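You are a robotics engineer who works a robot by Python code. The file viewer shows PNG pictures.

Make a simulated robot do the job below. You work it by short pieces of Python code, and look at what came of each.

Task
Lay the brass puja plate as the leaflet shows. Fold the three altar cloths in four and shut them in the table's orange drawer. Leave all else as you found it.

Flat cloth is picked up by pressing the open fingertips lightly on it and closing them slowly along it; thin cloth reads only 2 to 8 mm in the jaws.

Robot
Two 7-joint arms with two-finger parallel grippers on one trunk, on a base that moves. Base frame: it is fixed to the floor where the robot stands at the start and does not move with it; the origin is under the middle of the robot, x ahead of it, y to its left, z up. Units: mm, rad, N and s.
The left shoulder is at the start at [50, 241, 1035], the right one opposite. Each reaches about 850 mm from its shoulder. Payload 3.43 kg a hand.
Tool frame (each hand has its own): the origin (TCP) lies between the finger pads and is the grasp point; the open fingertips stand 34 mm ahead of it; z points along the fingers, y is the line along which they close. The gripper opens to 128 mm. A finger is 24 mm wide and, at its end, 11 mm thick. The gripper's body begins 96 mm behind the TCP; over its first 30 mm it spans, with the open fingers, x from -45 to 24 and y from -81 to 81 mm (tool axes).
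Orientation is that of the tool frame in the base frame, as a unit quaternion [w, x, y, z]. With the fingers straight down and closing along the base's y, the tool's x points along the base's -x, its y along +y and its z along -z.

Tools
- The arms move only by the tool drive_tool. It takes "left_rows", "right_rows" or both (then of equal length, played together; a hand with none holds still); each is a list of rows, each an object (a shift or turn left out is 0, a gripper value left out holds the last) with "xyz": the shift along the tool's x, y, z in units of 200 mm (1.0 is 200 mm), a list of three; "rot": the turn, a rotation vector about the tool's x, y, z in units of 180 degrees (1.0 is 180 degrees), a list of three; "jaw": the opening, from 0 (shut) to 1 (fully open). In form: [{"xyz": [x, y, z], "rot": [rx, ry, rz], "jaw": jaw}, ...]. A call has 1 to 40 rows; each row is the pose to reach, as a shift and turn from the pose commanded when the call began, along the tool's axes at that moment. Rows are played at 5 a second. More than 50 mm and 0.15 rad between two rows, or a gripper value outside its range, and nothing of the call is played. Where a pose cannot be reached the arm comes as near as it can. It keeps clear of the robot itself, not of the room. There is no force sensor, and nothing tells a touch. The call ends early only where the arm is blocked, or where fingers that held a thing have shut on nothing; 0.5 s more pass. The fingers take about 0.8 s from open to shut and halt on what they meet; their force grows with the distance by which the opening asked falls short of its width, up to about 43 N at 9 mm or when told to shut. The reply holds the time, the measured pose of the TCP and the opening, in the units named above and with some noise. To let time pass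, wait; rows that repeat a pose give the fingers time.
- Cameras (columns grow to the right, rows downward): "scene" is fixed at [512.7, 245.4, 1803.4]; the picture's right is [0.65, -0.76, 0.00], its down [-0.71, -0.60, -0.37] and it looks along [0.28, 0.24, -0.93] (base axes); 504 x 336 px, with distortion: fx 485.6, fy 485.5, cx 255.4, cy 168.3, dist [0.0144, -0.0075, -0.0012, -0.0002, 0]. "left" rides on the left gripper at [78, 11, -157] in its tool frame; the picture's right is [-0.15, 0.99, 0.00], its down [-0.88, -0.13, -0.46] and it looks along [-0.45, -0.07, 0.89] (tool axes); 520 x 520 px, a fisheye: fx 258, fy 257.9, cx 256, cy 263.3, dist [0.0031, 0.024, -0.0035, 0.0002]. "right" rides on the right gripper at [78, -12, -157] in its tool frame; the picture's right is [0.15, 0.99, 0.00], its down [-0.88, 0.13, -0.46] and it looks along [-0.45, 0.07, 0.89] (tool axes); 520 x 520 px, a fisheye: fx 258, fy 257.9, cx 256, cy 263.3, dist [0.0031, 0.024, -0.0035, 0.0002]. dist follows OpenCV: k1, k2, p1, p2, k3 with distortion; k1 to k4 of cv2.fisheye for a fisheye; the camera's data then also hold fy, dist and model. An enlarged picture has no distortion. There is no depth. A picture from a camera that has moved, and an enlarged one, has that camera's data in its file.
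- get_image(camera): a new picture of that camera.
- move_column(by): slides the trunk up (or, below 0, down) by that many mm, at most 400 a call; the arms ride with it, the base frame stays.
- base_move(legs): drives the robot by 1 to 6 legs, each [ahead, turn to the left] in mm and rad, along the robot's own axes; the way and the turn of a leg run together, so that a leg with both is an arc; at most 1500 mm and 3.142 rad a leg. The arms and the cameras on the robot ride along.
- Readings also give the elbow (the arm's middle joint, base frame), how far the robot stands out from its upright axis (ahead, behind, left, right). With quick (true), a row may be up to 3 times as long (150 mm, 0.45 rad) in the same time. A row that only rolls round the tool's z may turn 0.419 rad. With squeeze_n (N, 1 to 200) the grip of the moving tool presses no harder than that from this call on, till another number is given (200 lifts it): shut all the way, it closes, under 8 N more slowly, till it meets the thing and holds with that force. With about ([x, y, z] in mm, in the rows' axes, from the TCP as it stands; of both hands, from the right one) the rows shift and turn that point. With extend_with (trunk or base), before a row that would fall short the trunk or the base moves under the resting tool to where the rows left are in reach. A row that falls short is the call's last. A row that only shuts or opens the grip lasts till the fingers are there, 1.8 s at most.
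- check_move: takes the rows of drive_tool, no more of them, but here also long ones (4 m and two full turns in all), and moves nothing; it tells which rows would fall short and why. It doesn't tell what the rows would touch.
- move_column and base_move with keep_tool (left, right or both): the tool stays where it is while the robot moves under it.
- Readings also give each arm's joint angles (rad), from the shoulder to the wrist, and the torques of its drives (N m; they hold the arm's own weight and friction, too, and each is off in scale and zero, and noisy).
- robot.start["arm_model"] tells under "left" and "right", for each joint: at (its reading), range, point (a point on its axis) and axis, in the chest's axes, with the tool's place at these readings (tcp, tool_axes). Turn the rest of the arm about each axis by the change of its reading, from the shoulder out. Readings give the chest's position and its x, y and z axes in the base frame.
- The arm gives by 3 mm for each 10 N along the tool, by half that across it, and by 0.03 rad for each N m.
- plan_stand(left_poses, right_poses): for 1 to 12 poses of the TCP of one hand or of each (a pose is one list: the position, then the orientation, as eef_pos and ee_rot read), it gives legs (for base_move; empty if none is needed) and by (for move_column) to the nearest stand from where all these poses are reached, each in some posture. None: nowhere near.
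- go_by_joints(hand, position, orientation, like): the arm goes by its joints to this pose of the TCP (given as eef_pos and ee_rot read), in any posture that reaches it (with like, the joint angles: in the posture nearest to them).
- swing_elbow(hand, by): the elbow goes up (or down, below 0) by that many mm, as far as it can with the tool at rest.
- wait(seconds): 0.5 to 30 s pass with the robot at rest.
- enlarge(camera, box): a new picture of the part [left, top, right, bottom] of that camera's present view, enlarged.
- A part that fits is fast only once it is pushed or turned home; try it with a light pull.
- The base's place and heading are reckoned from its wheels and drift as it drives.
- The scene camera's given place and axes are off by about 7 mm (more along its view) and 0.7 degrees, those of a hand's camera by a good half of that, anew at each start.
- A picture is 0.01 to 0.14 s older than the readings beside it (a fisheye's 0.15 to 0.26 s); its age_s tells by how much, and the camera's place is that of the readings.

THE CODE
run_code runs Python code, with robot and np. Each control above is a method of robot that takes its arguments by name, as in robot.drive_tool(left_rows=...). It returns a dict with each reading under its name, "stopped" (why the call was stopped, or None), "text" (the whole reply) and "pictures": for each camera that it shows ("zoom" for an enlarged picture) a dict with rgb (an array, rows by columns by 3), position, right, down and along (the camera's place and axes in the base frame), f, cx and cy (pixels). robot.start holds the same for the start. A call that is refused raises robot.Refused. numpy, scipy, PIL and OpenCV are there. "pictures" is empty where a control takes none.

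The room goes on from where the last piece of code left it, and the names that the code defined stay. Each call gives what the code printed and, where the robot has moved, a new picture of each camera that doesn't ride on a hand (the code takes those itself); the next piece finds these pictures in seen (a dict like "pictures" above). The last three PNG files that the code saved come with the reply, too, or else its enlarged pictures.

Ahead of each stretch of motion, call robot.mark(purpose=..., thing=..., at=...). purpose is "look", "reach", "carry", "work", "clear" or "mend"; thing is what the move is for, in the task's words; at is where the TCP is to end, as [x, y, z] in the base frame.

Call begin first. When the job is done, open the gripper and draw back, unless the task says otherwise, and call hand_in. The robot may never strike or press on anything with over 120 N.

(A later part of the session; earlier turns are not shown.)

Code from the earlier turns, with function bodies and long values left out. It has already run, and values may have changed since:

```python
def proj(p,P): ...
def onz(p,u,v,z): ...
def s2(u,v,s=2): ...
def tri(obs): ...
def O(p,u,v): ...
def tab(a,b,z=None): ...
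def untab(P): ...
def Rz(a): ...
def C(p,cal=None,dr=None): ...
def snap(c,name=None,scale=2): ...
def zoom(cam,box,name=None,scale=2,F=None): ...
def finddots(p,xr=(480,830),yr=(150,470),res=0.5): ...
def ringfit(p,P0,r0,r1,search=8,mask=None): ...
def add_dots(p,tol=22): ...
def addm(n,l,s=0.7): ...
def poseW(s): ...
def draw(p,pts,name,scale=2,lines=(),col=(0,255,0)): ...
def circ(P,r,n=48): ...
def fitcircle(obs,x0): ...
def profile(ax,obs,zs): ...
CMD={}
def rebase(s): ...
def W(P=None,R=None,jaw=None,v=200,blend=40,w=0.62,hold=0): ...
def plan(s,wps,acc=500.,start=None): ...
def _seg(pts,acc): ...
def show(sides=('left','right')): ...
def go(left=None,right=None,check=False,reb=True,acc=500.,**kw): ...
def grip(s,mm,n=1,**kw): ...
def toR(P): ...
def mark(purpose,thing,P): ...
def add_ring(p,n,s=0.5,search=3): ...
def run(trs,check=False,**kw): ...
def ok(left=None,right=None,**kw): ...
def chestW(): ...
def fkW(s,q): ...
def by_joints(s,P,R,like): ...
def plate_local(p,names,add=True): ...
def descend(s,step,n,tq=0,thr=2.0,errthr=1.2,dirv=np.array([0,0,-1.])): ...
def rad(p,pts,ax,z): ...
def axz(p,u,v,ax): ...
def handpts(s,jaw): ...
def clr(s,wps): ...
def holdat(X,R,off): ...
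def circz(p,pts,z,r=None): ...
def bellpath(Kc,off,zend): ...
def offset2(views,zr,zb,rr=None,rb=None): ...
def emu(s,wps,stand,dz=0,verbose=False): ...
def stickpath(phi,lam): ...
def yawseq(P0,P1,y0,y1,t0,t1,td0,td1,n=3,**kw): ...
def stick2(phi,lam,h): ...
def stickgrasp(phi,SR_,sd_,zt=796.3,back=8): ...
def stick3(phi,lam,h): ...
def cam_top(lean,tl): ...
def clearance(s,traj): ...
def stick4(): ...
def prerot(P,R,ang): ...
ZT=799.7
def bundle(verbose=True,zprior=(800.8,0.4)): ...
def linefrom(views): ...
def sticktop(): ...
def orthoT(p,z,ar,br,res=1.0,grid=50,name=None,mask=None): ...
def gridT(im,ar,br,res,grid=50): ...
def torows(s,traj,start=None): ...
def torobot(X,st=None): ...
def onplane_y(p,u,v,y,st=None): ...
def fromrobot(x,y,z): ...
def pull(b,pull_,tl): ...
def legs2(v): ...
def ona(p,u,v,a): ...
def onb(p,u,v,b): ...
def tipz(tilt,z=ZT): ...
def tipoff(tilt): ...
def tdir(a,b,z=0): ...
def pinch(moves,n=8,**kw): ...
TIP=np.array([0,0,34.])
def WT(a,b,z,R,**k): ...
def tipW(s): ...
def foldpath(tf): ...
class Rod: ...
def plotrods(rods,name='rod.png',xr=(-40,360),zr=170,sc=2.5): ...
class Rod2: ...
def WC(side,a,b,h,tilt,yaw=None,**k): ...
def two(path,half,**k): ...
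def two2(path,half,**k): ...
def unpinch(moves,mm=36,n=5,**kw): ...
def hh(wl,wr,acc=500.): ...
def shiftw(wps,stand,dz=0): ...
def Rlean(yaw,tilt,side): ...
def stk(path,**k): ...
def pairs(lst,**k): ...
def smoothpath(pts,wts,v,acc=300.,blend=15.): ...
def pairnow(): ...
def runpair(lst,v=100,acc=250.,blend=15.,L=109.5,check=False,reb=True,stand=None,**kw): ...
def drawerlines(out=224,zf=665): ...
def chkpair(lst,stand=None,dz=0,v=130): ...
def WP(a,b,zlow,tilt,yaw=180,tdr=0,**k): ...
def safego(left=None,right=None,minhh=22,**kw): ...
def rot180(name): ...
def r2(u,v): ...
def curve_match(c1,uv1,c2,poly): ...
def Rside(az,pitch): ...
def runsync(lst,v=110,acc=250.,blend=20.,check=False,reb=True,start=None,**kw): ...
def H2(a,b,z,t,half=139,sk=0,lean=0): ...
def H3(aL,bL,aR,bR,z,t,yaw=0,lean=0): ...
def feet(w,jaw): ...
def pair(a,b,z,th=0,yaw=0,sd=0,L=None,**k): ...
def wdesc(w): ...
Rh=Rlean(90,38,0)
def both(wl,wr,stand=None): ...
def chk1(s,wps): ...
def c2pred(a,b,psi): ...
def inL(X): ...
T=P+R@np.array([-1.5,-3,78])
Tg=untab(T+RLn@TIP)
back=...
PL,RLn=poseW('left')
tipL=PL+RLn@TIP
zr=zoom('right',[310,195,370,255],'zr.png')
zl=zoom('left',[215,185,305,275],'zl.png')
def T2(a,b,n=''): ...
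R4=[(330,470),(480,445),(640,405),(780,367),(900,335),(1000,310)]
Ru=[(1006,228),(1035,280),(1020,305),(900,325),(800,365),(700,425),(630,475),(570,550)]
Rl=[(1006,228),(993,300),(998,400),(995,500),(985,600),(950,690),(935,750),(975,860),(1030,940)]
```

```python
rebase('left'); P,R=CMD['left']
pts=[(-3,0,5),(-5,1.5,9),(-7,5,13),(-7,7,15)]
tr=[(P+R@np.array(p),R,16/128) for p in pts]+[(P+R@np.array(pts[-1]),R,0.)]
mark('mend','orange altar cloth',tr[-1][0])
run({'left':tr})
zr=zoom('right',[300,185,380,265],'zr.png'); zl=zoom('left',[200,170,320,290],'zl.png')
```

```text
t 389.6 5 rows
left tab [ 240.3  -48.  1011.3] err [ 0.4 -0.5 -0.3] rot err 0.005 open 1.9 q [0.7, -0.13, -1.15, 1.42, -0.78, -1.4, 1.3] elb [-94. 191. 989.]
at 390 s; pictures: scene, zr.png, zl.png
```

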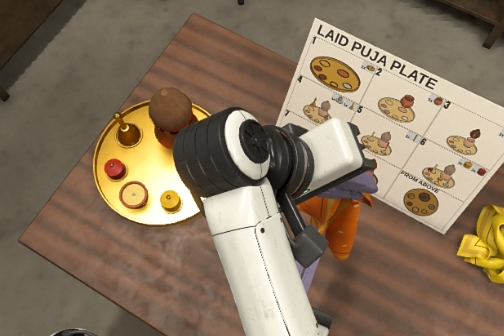

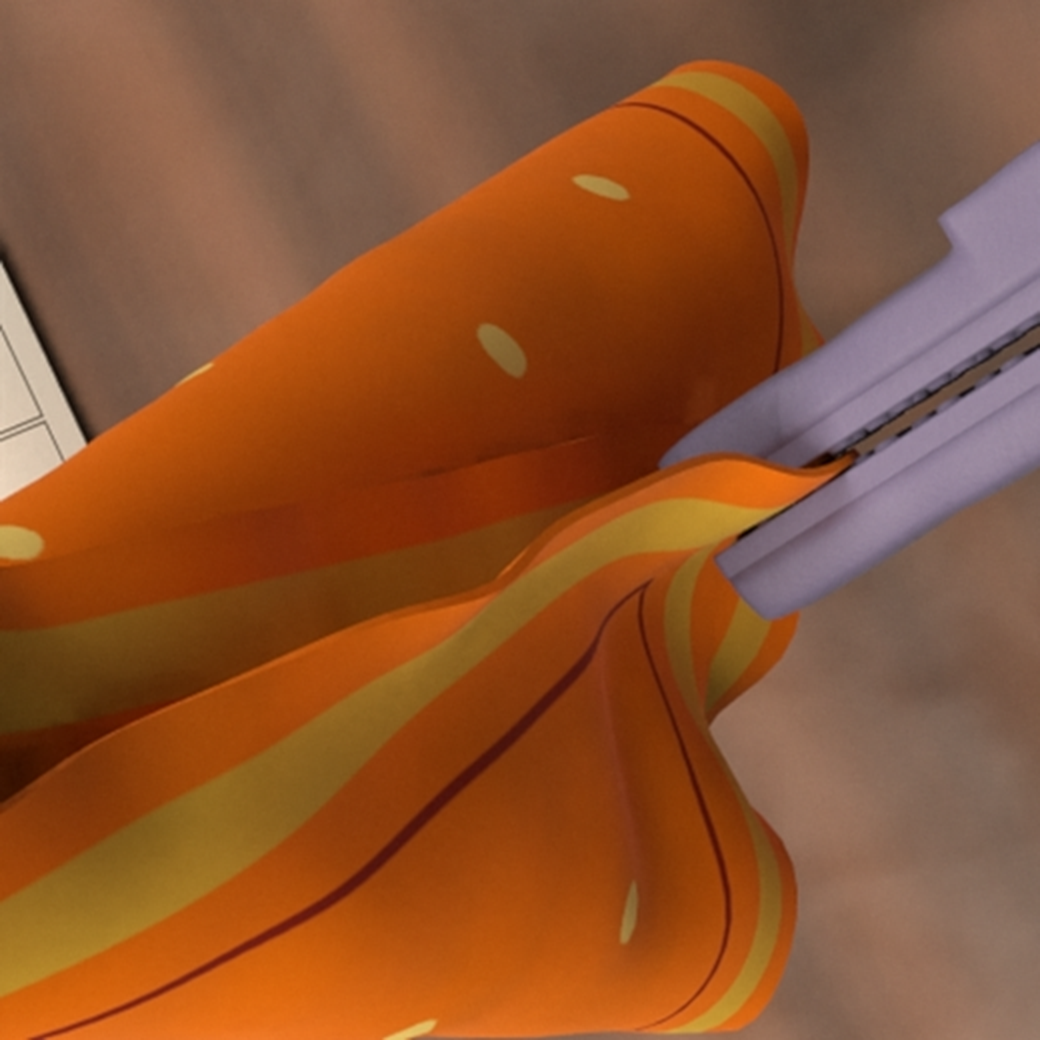

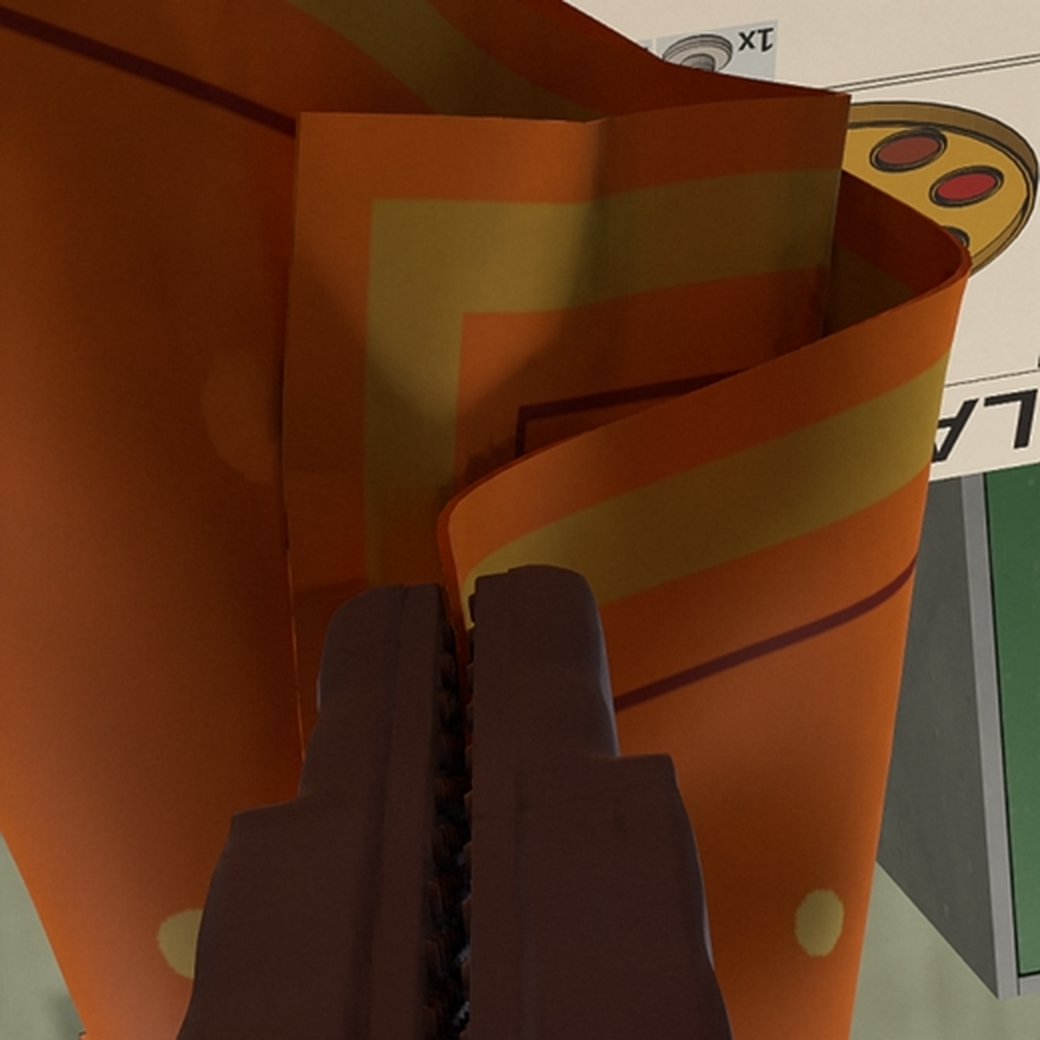

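```python
sp=[((235,10,1014),Rside(-35,-4),(268,-85,1228),Rz(np.radians(-20))@Rh),
    ((222,82,1052),Rside(-78,6),(248,-92,1205),Rlean(90,34,0)),
    ((225,130,1105),Rlean(-90,10,45),(235,-98,1165),Rlean(90,28,0)),
    H2(228,26,1128,20,128)]
if runsync(sp,v=170,check=True):
    mark('work','orange altar cloth',tab(217,154,1160))
    r=runsync(sp,v=170)
    pl=snap('left','l.png'); pr=snap('right','r.png'); zs=zoom('scene',[170,155,380,295],'zs.png')
```

```text
span 228..256 hands 156 {'left': {}, 'right': {}}
27 rows; every row is in reach
span 228..256 hands 156 {'left': {}, 'right': {}}
27 rows; every row is in reach
t 395.9 27 rows
left tab [ 216.1  153.9 1159.6] err [0.2 0.1 0.3] rot err 0.0032 open 1.9 q [1.81, 0.5, -1.4, 1.46, -1.68, 1.67, 2.52] elb [ -26.  381. 1288.]
right tab [ 216.4 -101.2 1160. ] err [ 0.1 -0.8 -0.1] rot err 0.0041 open 8.6 q [1.75, 0.43, -1.31, 1.44, -1.75, 1.74, 2.56] elb [ -11. -341. 1275.]
at 397 s; pictures: scene, l.png, r.png, zs.png
```

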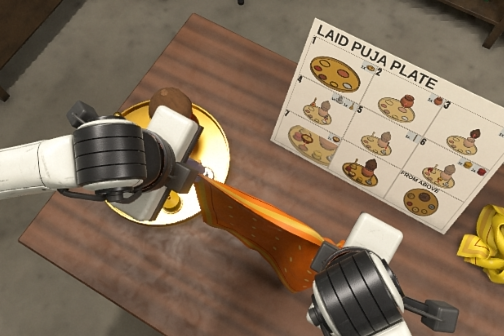

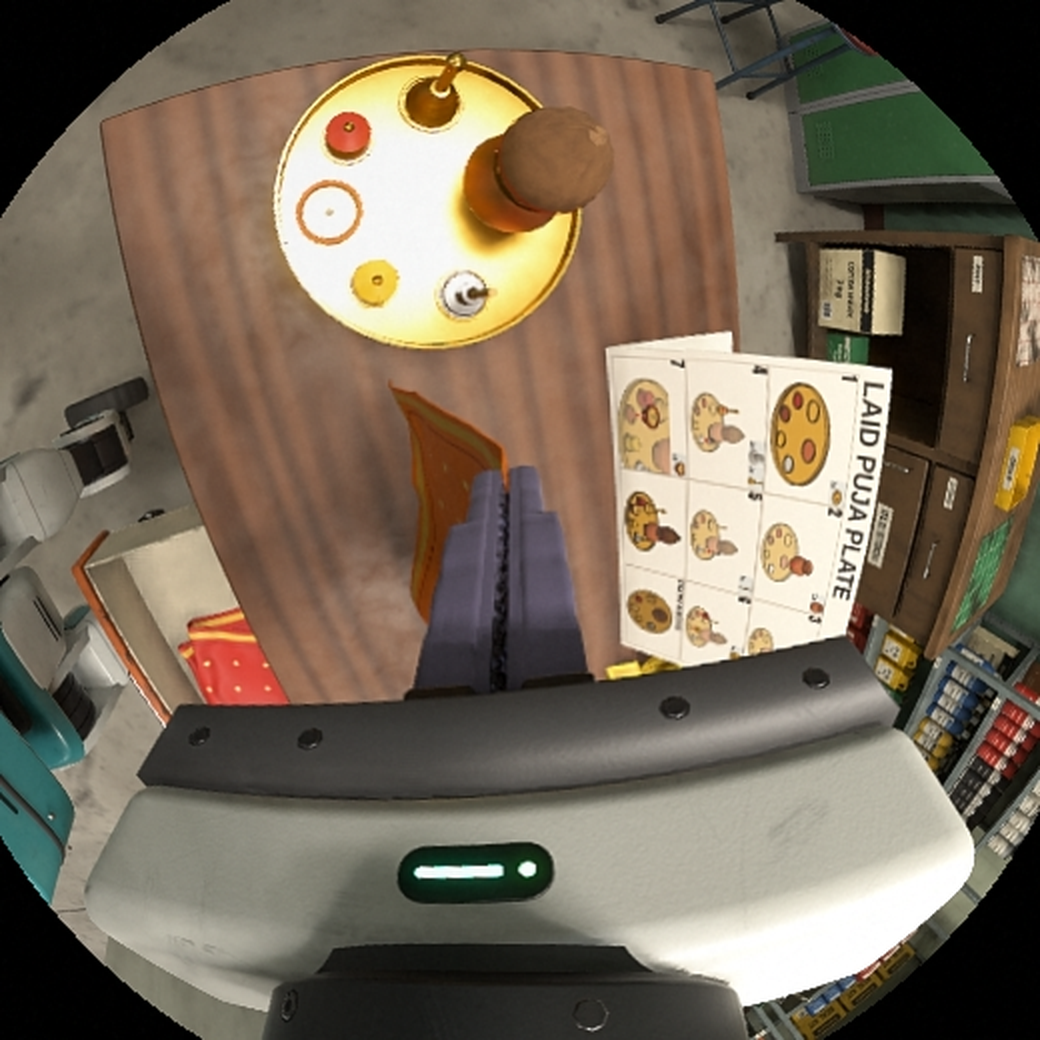

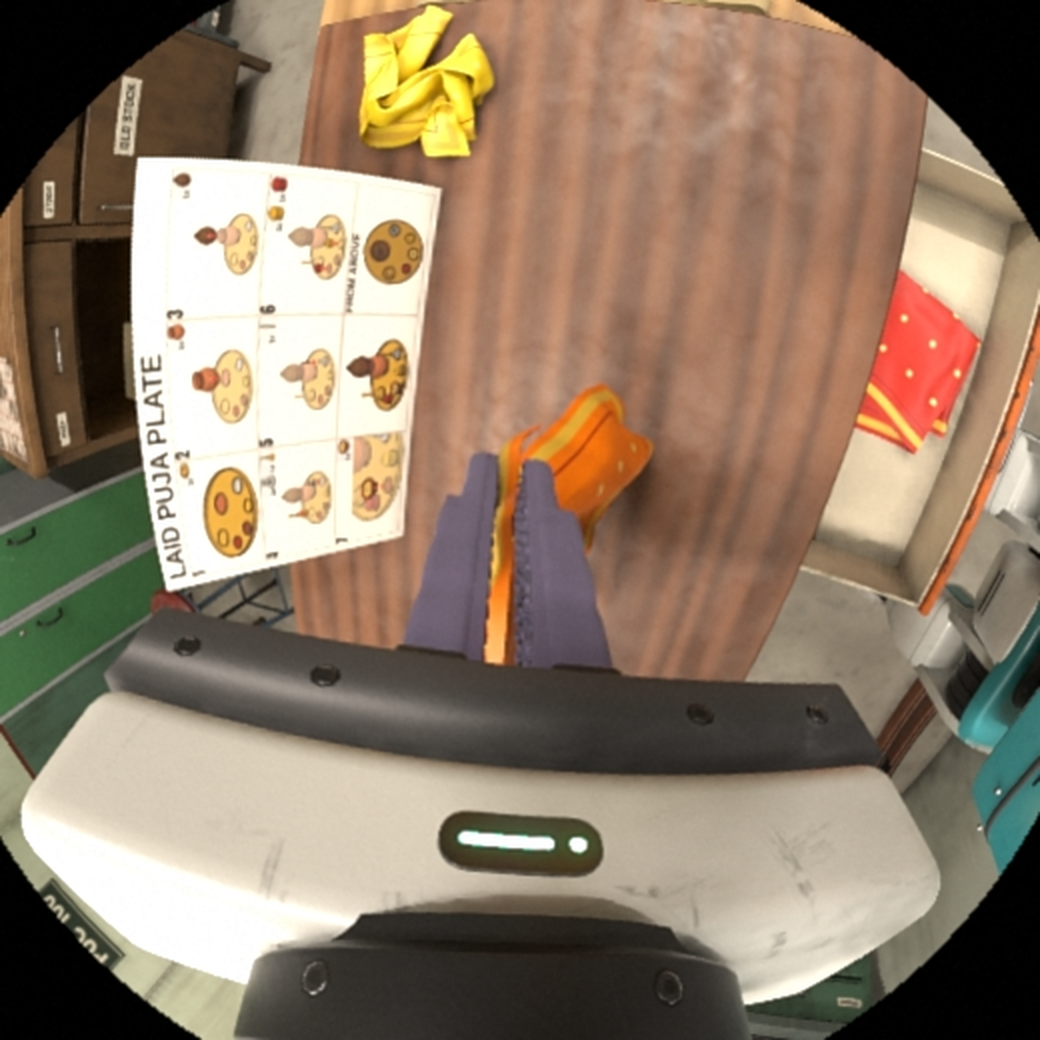

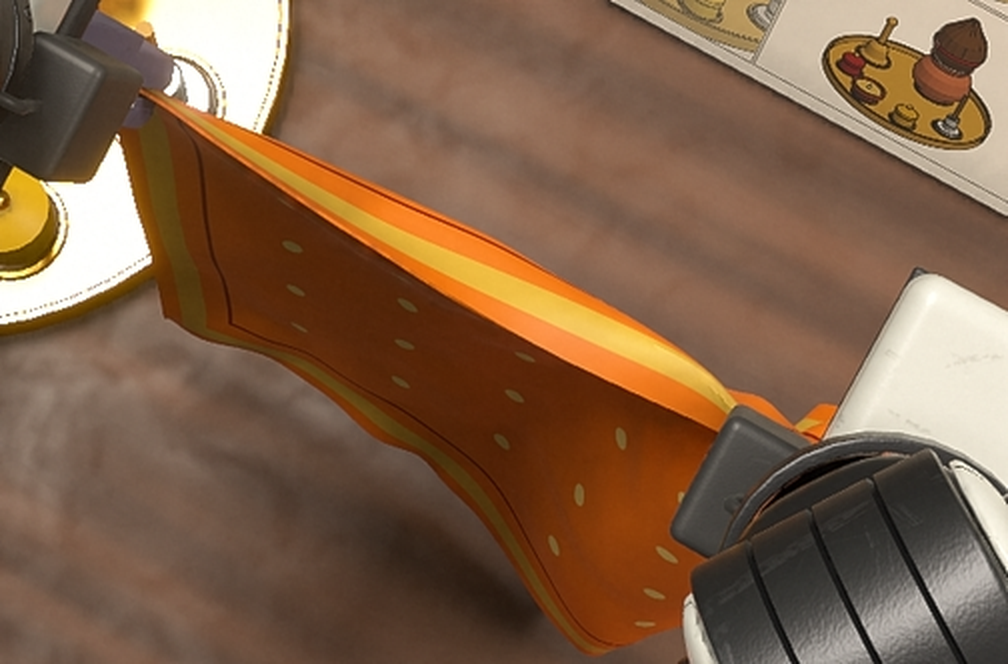

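```python
zr=zoom('right',[225,175,345,295],'zr.png'); zs=zoom('scene',[270,210,390,300],'zs.png'); zl=zoom('left',[170,175,310,315],'zl.png')
```

```text
at 397 s; pictures: zr.png, zs.png, zl.png
```

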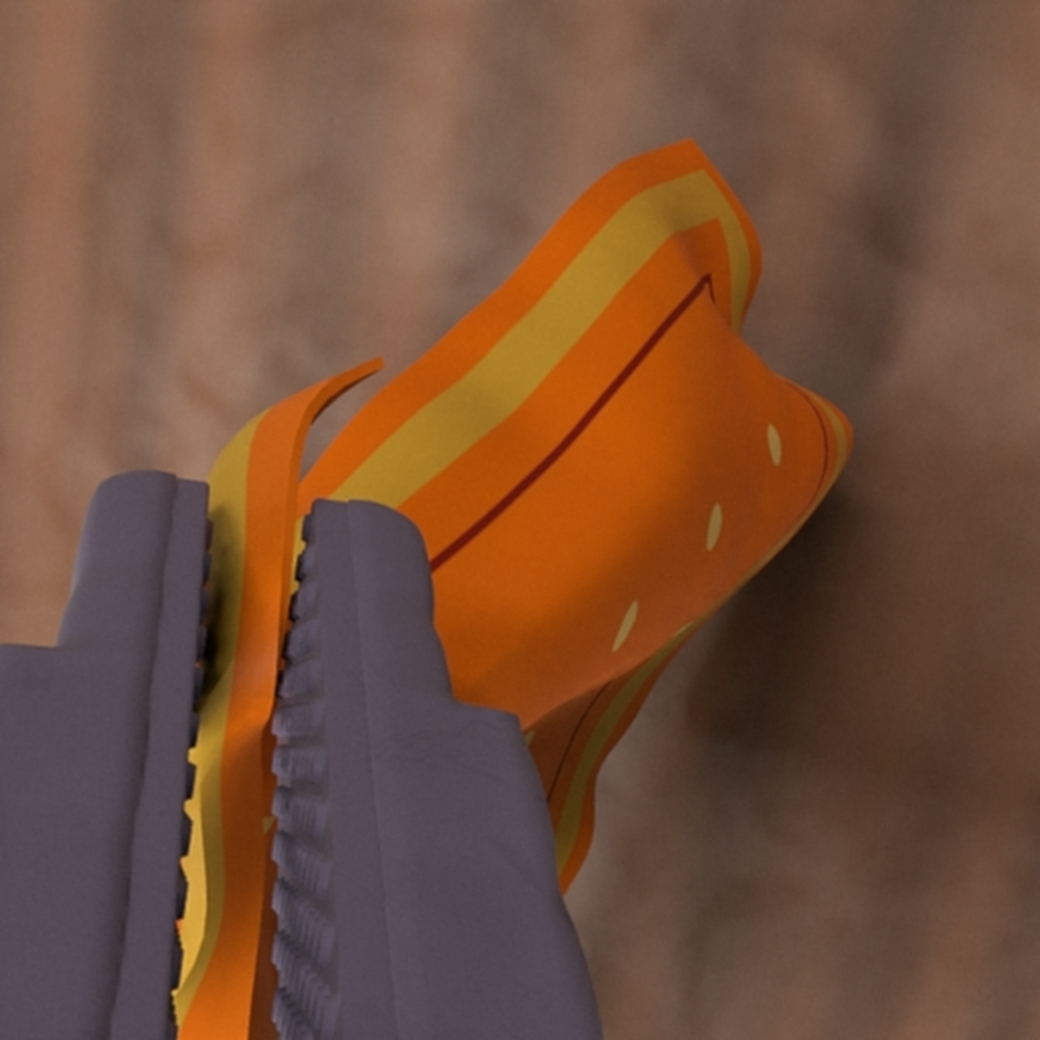

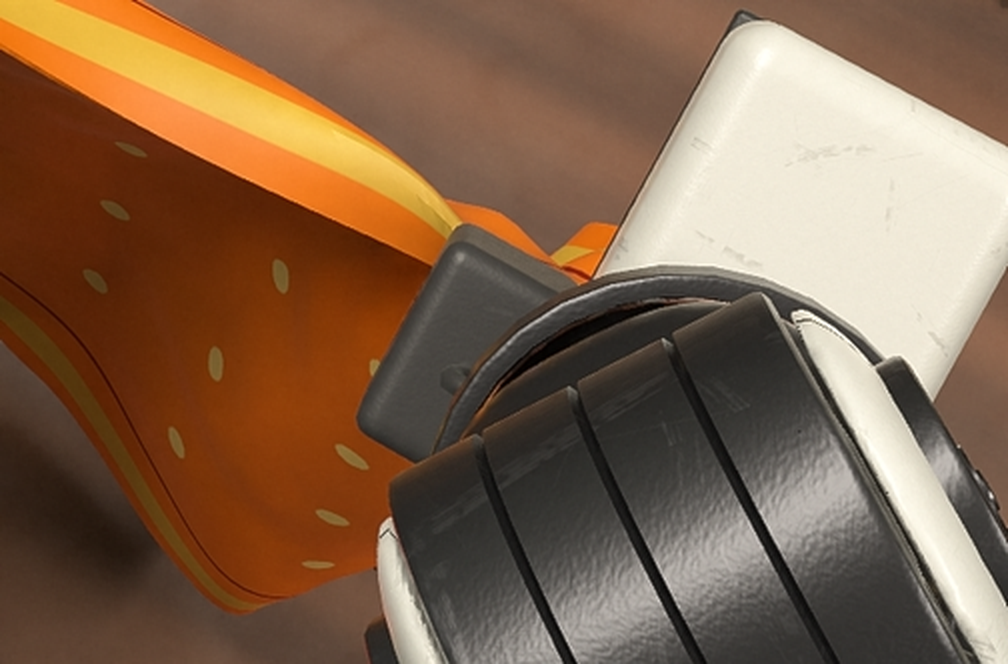

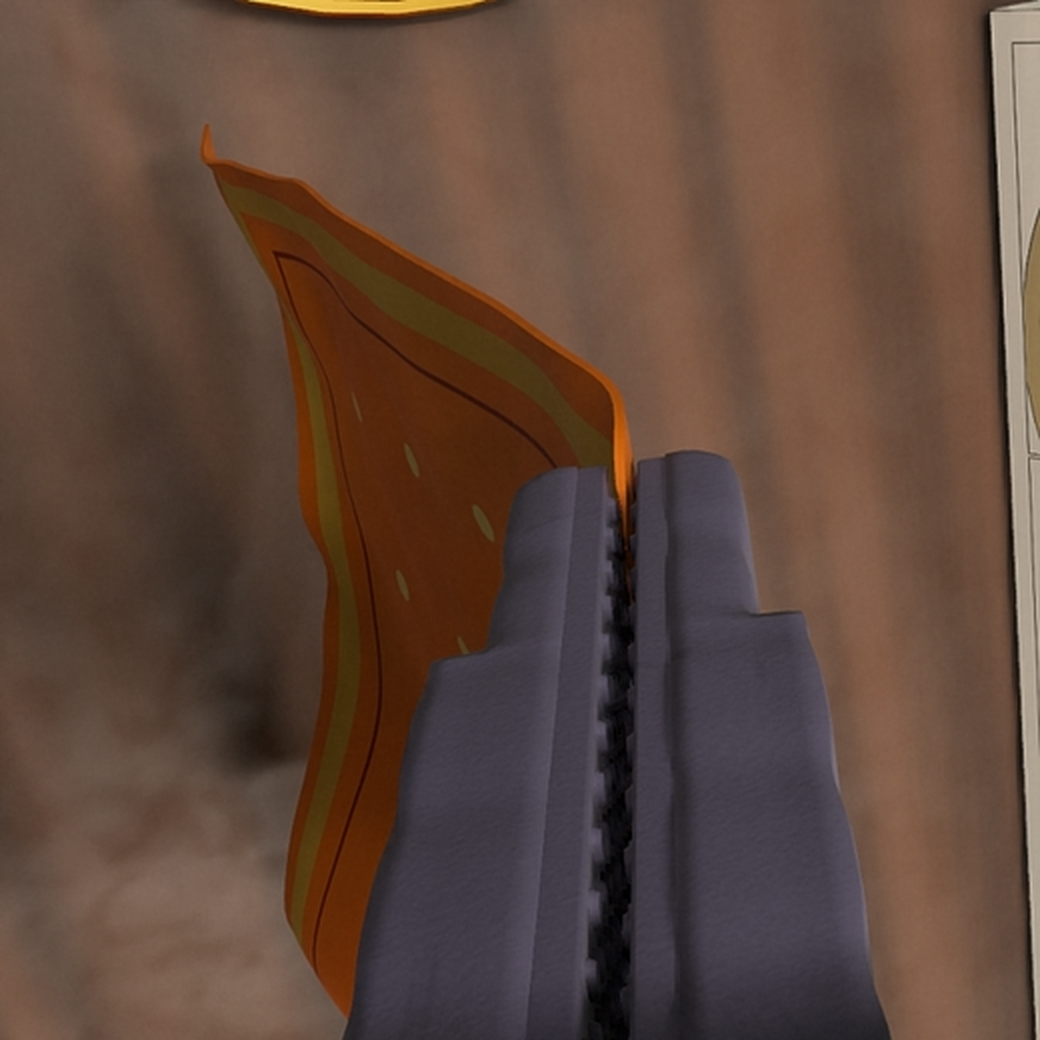

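```python
mark('work','orange altar cloth',tab(40,160,990))
lay=[H2(178,29,1096,18,129.5),H2(52,30,968,6,129.5),H2(40,30,956,4,129.5)]
r=runsync(lay,v=120)
pl=snap('left','l.png'); pr=snap('right','r.png'); ps=zoom('scene',[130,190,349,336],'s.png')
print(tipW('left'),tipW('right'))
```

```text
span 255..259 hands 156 {'left': {}, 'right': {}}
15 rows; every row is in reach
t 400.5 15 rows
left tab [ 37.3 159.4 990.2] err [ 0.3  0.2 -0.3] rot err 0.0038 open 1.9 q [1.54, 0.74, -1.51, 2.09, -1.64, 1.6, 2.92] elb [ -56.  444. 1212.]
right tab [ 37.8 -99.3 990.2] err [-0.1 -0.2 -0.3] rot err 0.0077 open 8.6 q [1.44, 0.62, -1.39, 2.06, -1.7, 1.7, 3.0] elb [ -33. -395. 1185.]
[ 39.73366297 159.3042532  956.28871073] [ 40.32621564 -99.15237259 956.29411529]
at 401 s; pictures: scene, l.png, r.png, s.png
```

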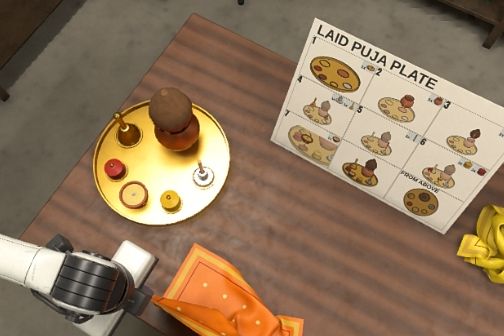

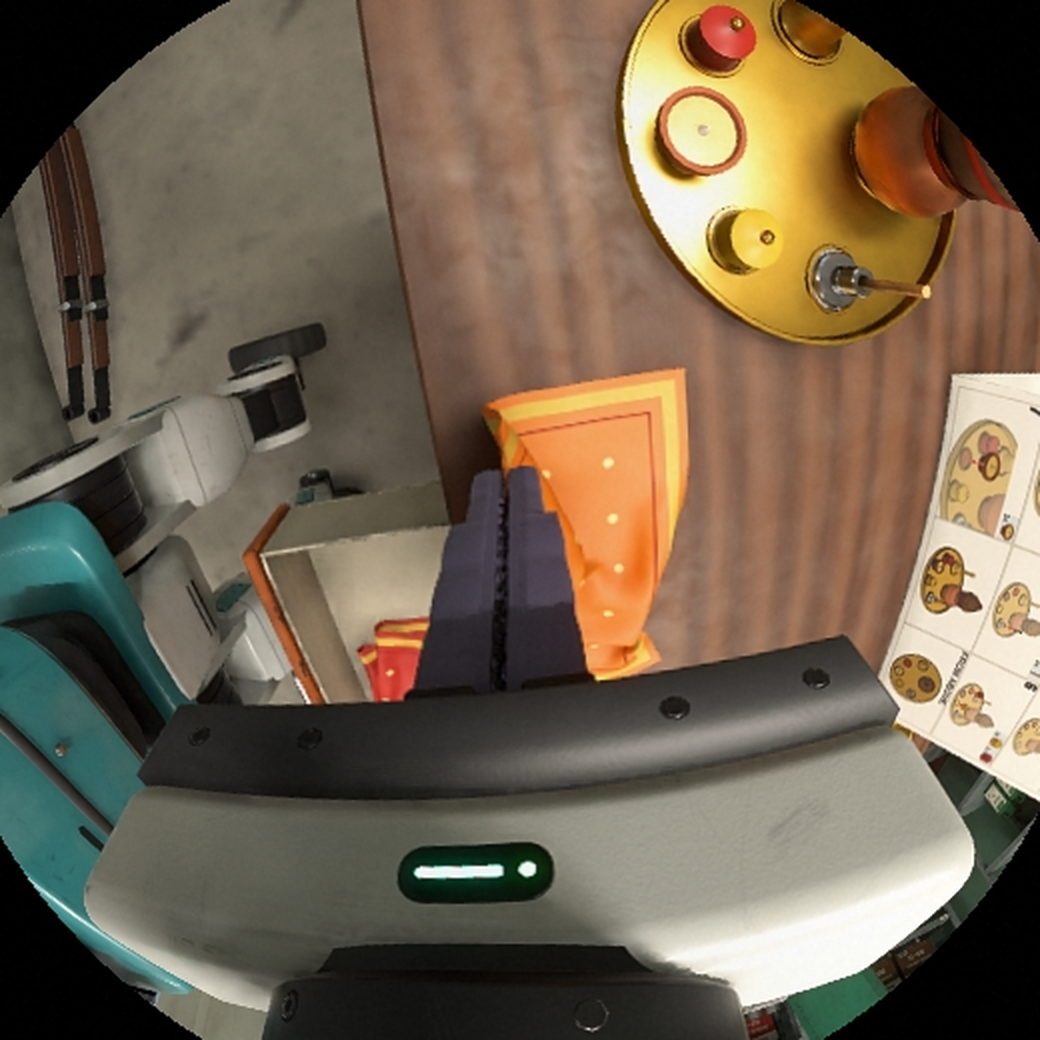

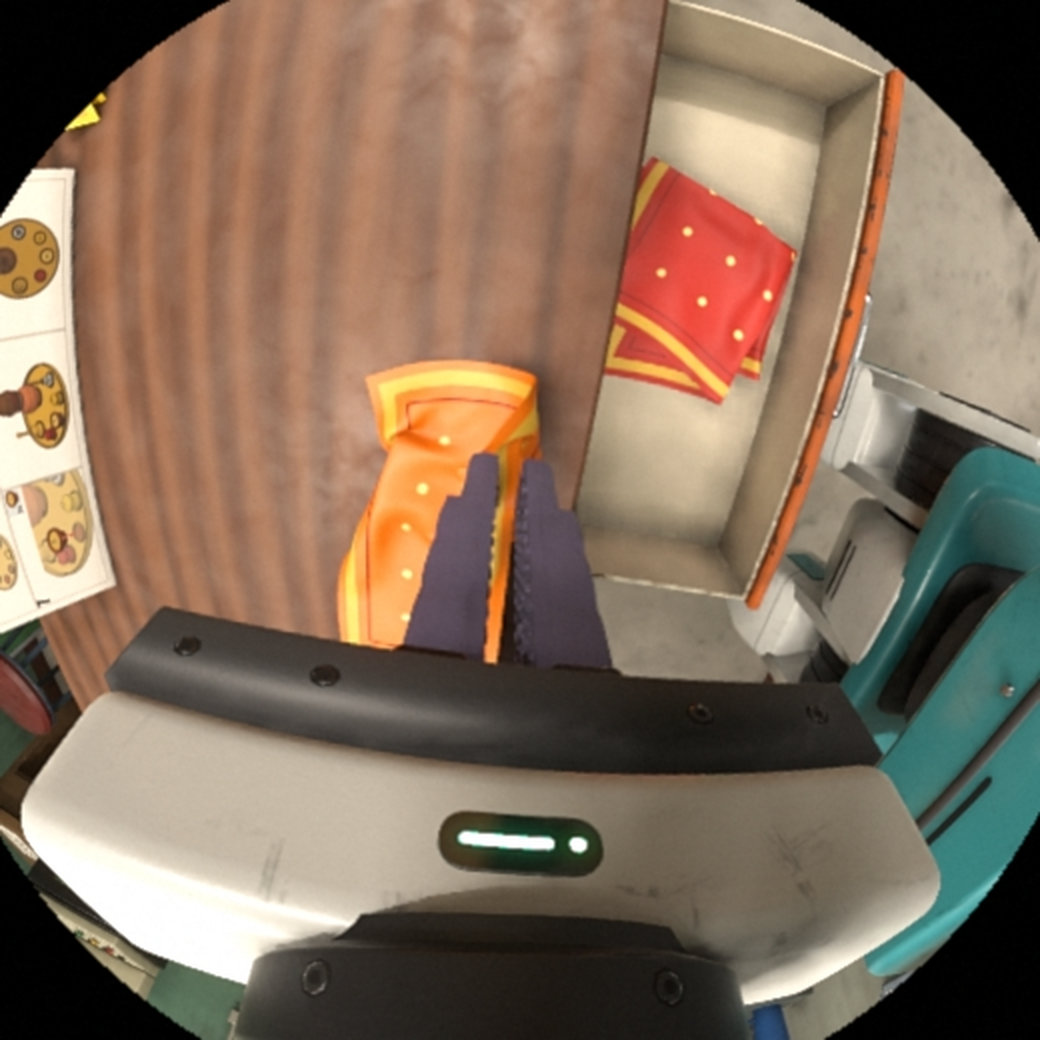

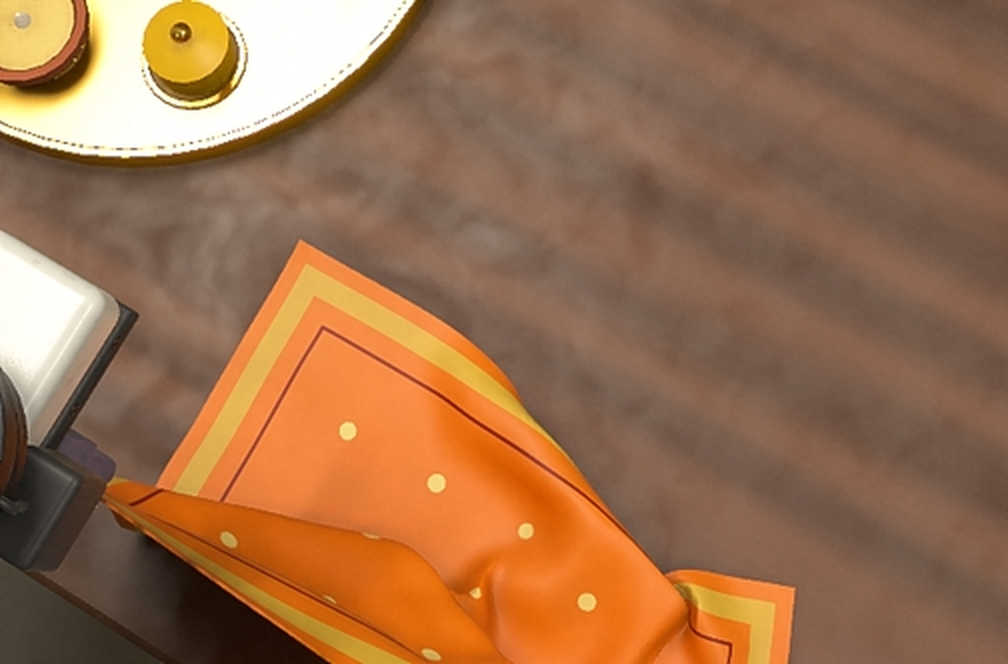

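```python
def H4(a,b,z,t,half=130,toe=0,sk=0): return ((a+sk,b+half,z),Rlean(-90-toe,t,0),(a-sk,b-half,z),Rlean(90+toe,t,0))
p=[H4(185,24,1085,14,129.5),H4(325,18,1124,26,130),H4(300,18,1084,24,130),H4(225,21,1062,18,130),H4(105,25,1052,8,130,4)]
if runsync(p,v=150,check=True):
    mark('mend','orange altar cloth',tab(100,155,1086))
    r=runsync(p,v=150,blend=25)
    pl=snap('left','l.png'); pr=snap('right','r.png'); ps=zoom('scene',[130,190,349,336],'s.png')
```

```text
span 258..260 hands 153 {'left': {}, 'right': {}}
25 rows; every row is in reach
span 258..260 hands 153 {'left': {}, 'right': {}}
24 rows; every row is in reach
t 406.1 24 rows
left tab [ 100.7  154.6 1085.4] err [-0.5  0.3  0.3] rot err 0.0063 open 1.9 q [1.71, 0.64, -1.41, 1.84, -1.53, 1.72, 2.69] elb [ -42.  420. 1256.]
right tab [ 100.2 -104.5 1084.7] err [ 0.2 -0.5  1. ] rot err 0.0067 open 8.6 q [1.67, 0.57, -1.37, 1.83, -1.55, 1.76, 2.77] elb [ -26. -382. 1249.]
at 406 s; pictures: scene, l.png, r.png, s.png
```

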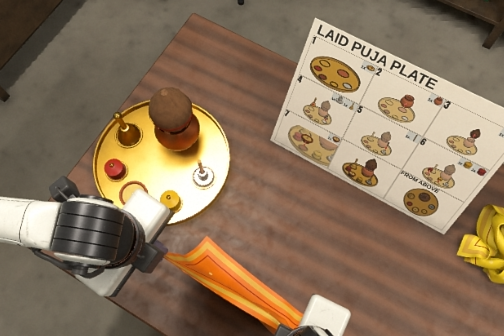

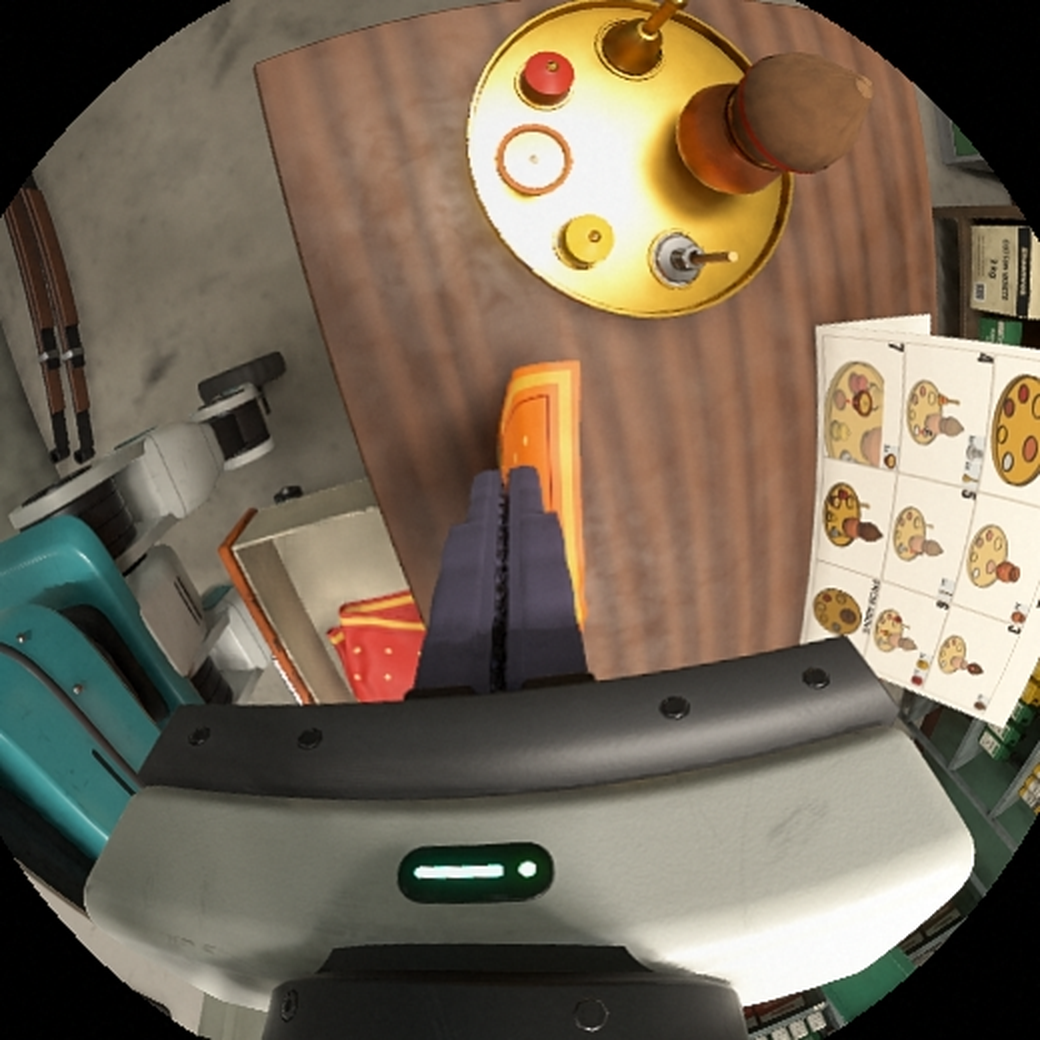

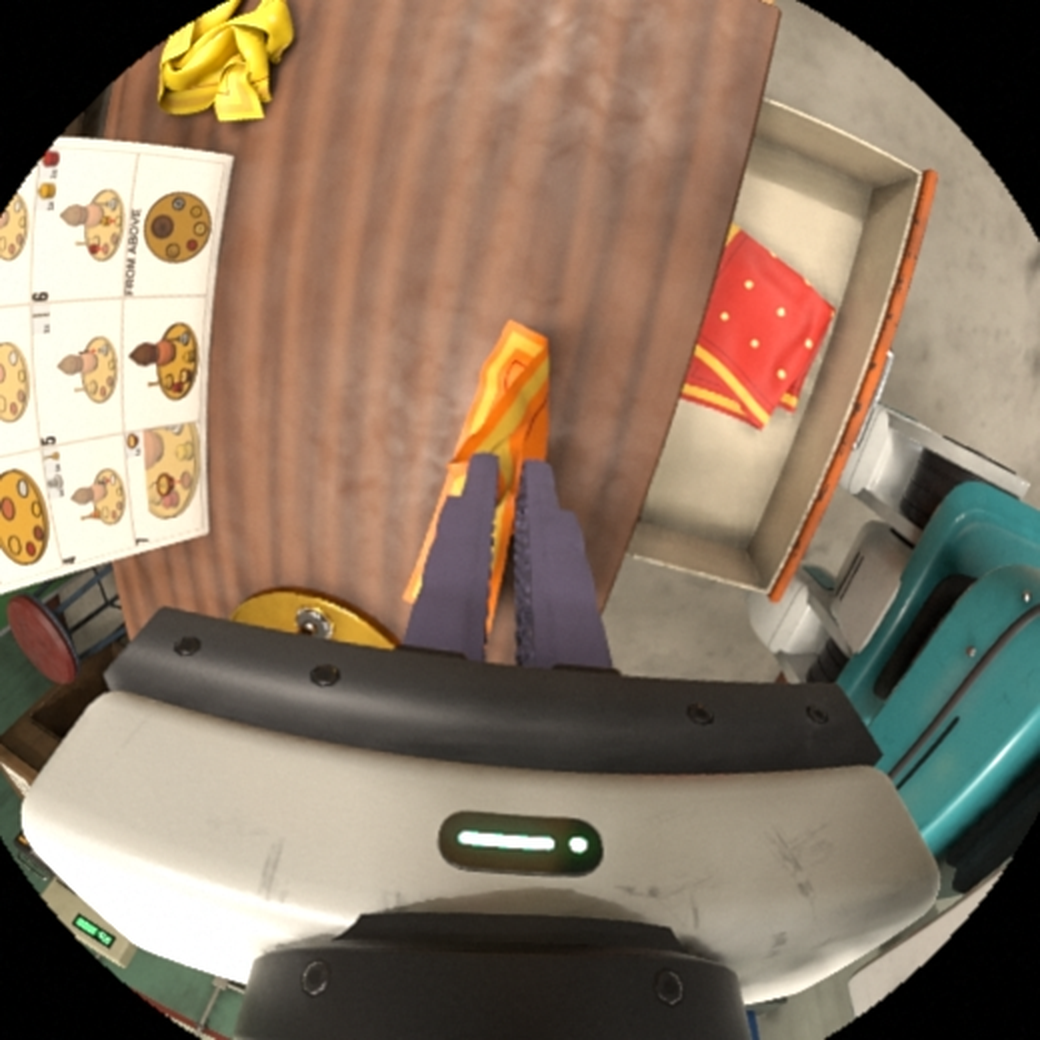

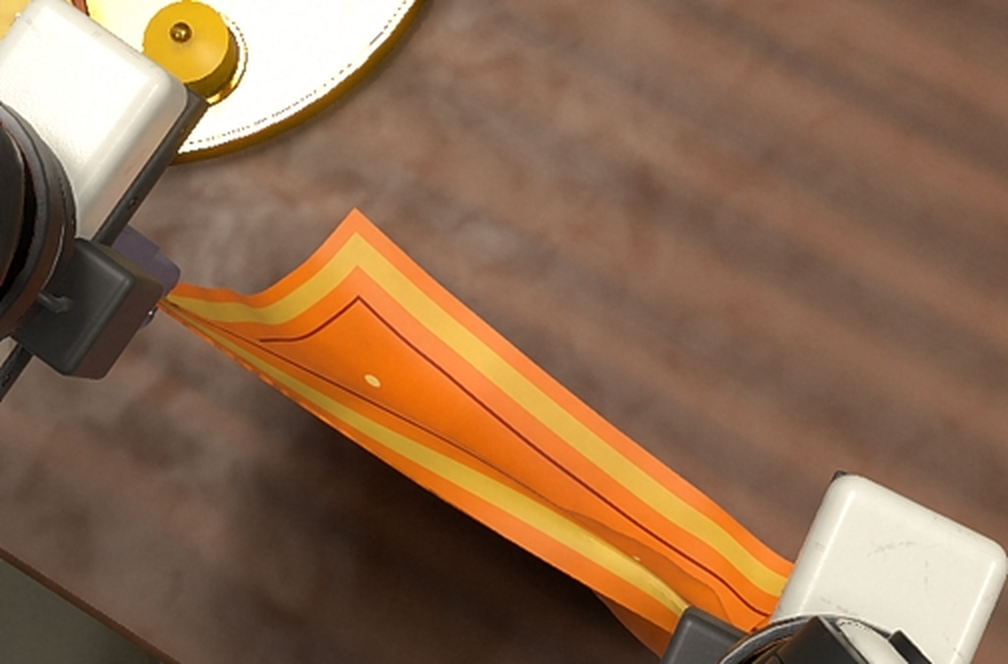

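```python
print('BL',untab(onz(C(pl),*s2(579,360),ZT+2)).round(1)); print('BR',untab(onz(C(pr),*s2(513,320),ZT+2)).round(1), untab(onz(C(pr),*s2(404,600),ZT+2)).round(1))
zr=zoom('right',[195,145,315,265],'zr.png'); zl=zoom('left',[215,165,315,265],'zl.png')
```

```text
BL [200.8 156.6 801.7]
BR [ 148.3 -151.6  801.7] [201.2 156.  801.7]
at 406 s; pictures: zr.png, zl.png
```

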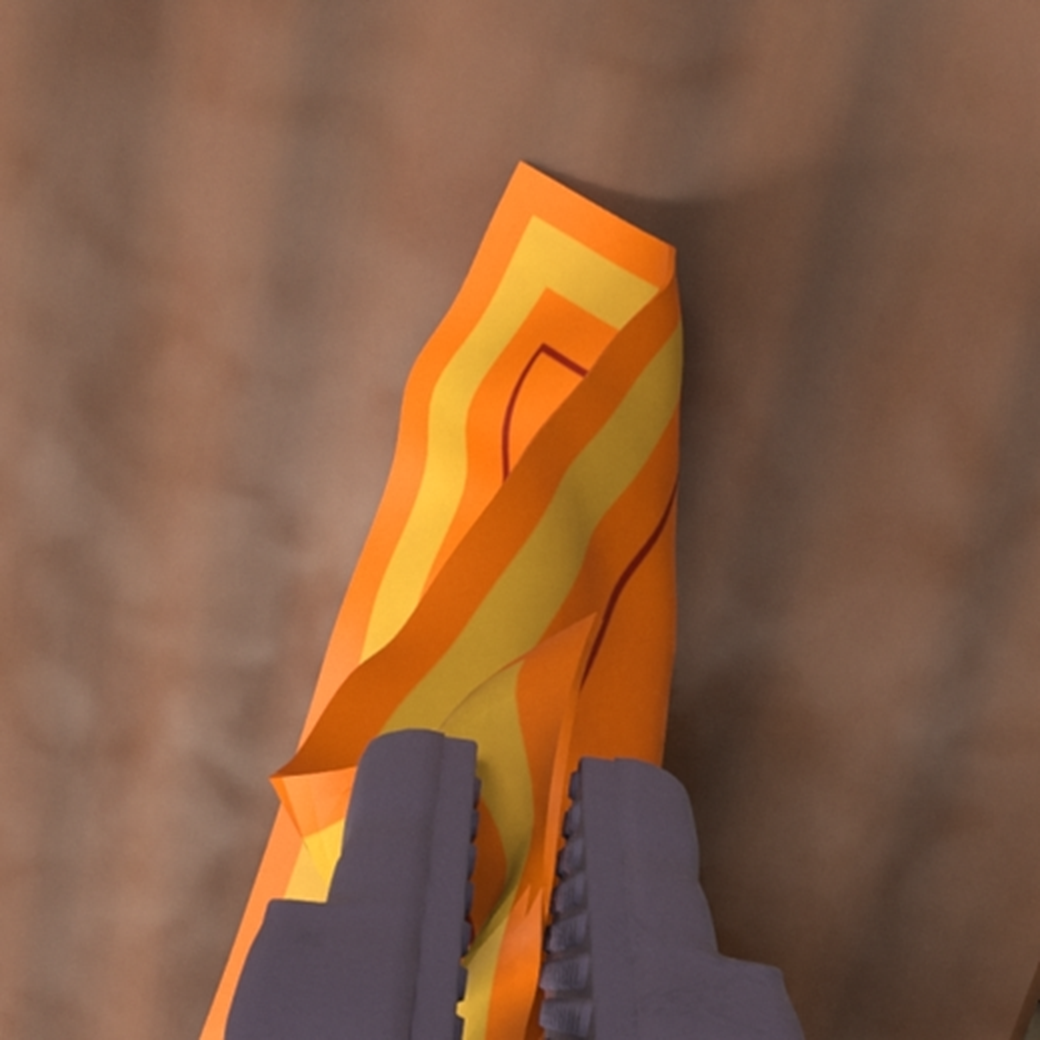

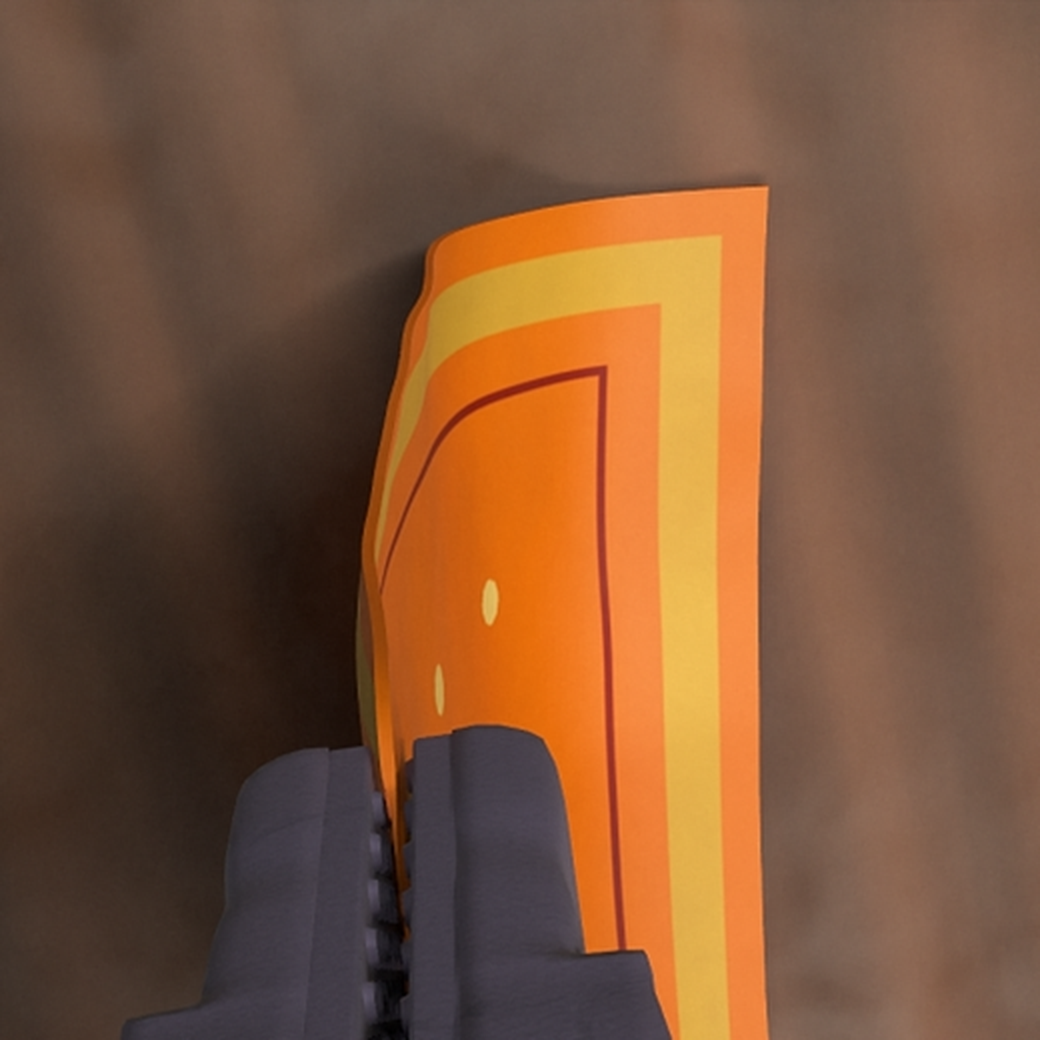

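```python
def HH(L,R_,t,yl=-90,yr=90): return (L,Rlean(yl,t,0),R_,Rlean(yr,t,0))
p=[HH((52,166,975),(2,-87,964),4,-99,100),HH((38,169,953),(-11,-84,941),3,-100,101)]
if runsync(p,v=110,check=True):
    mark('work','orange altar cloth',tab(36,169,987))
    r=runsync(p,v=110)
    pl=snap('left','l.png'); pr=snap('right','r.png'); ps=zoom('scene',[130,190,349,336],'s.png')
```

```text
span 257..259 hands 136 {'left': {}, 'right': {}}
10 rows; every row is in reach
span 257..259 hands 136 {'left': {}, 'right': {}}
10 rows; every row is in reach
t 408.7 10 rows
left tab [ 35.6 168.4 987.4] err [ 0.5  0.7 -0.4] rot err 0.0061 open 1.9 q [1.52, 0.76, -1.5, 2.1, -1.63, 1.61, 2.72] elb [ -62.  451. 1208.]
right tab [-12.  -84.  975.4] err [-0.8 -0.1 -0.4] rot err 0.007 open 8.6 q [1.47, 0.59, -1.49, 2.2, -1.68, 1.64, 2.99] elb [ -28. -387. 1192.]
at 409 s; pictures: scene, l.png, r.png, s.png
```

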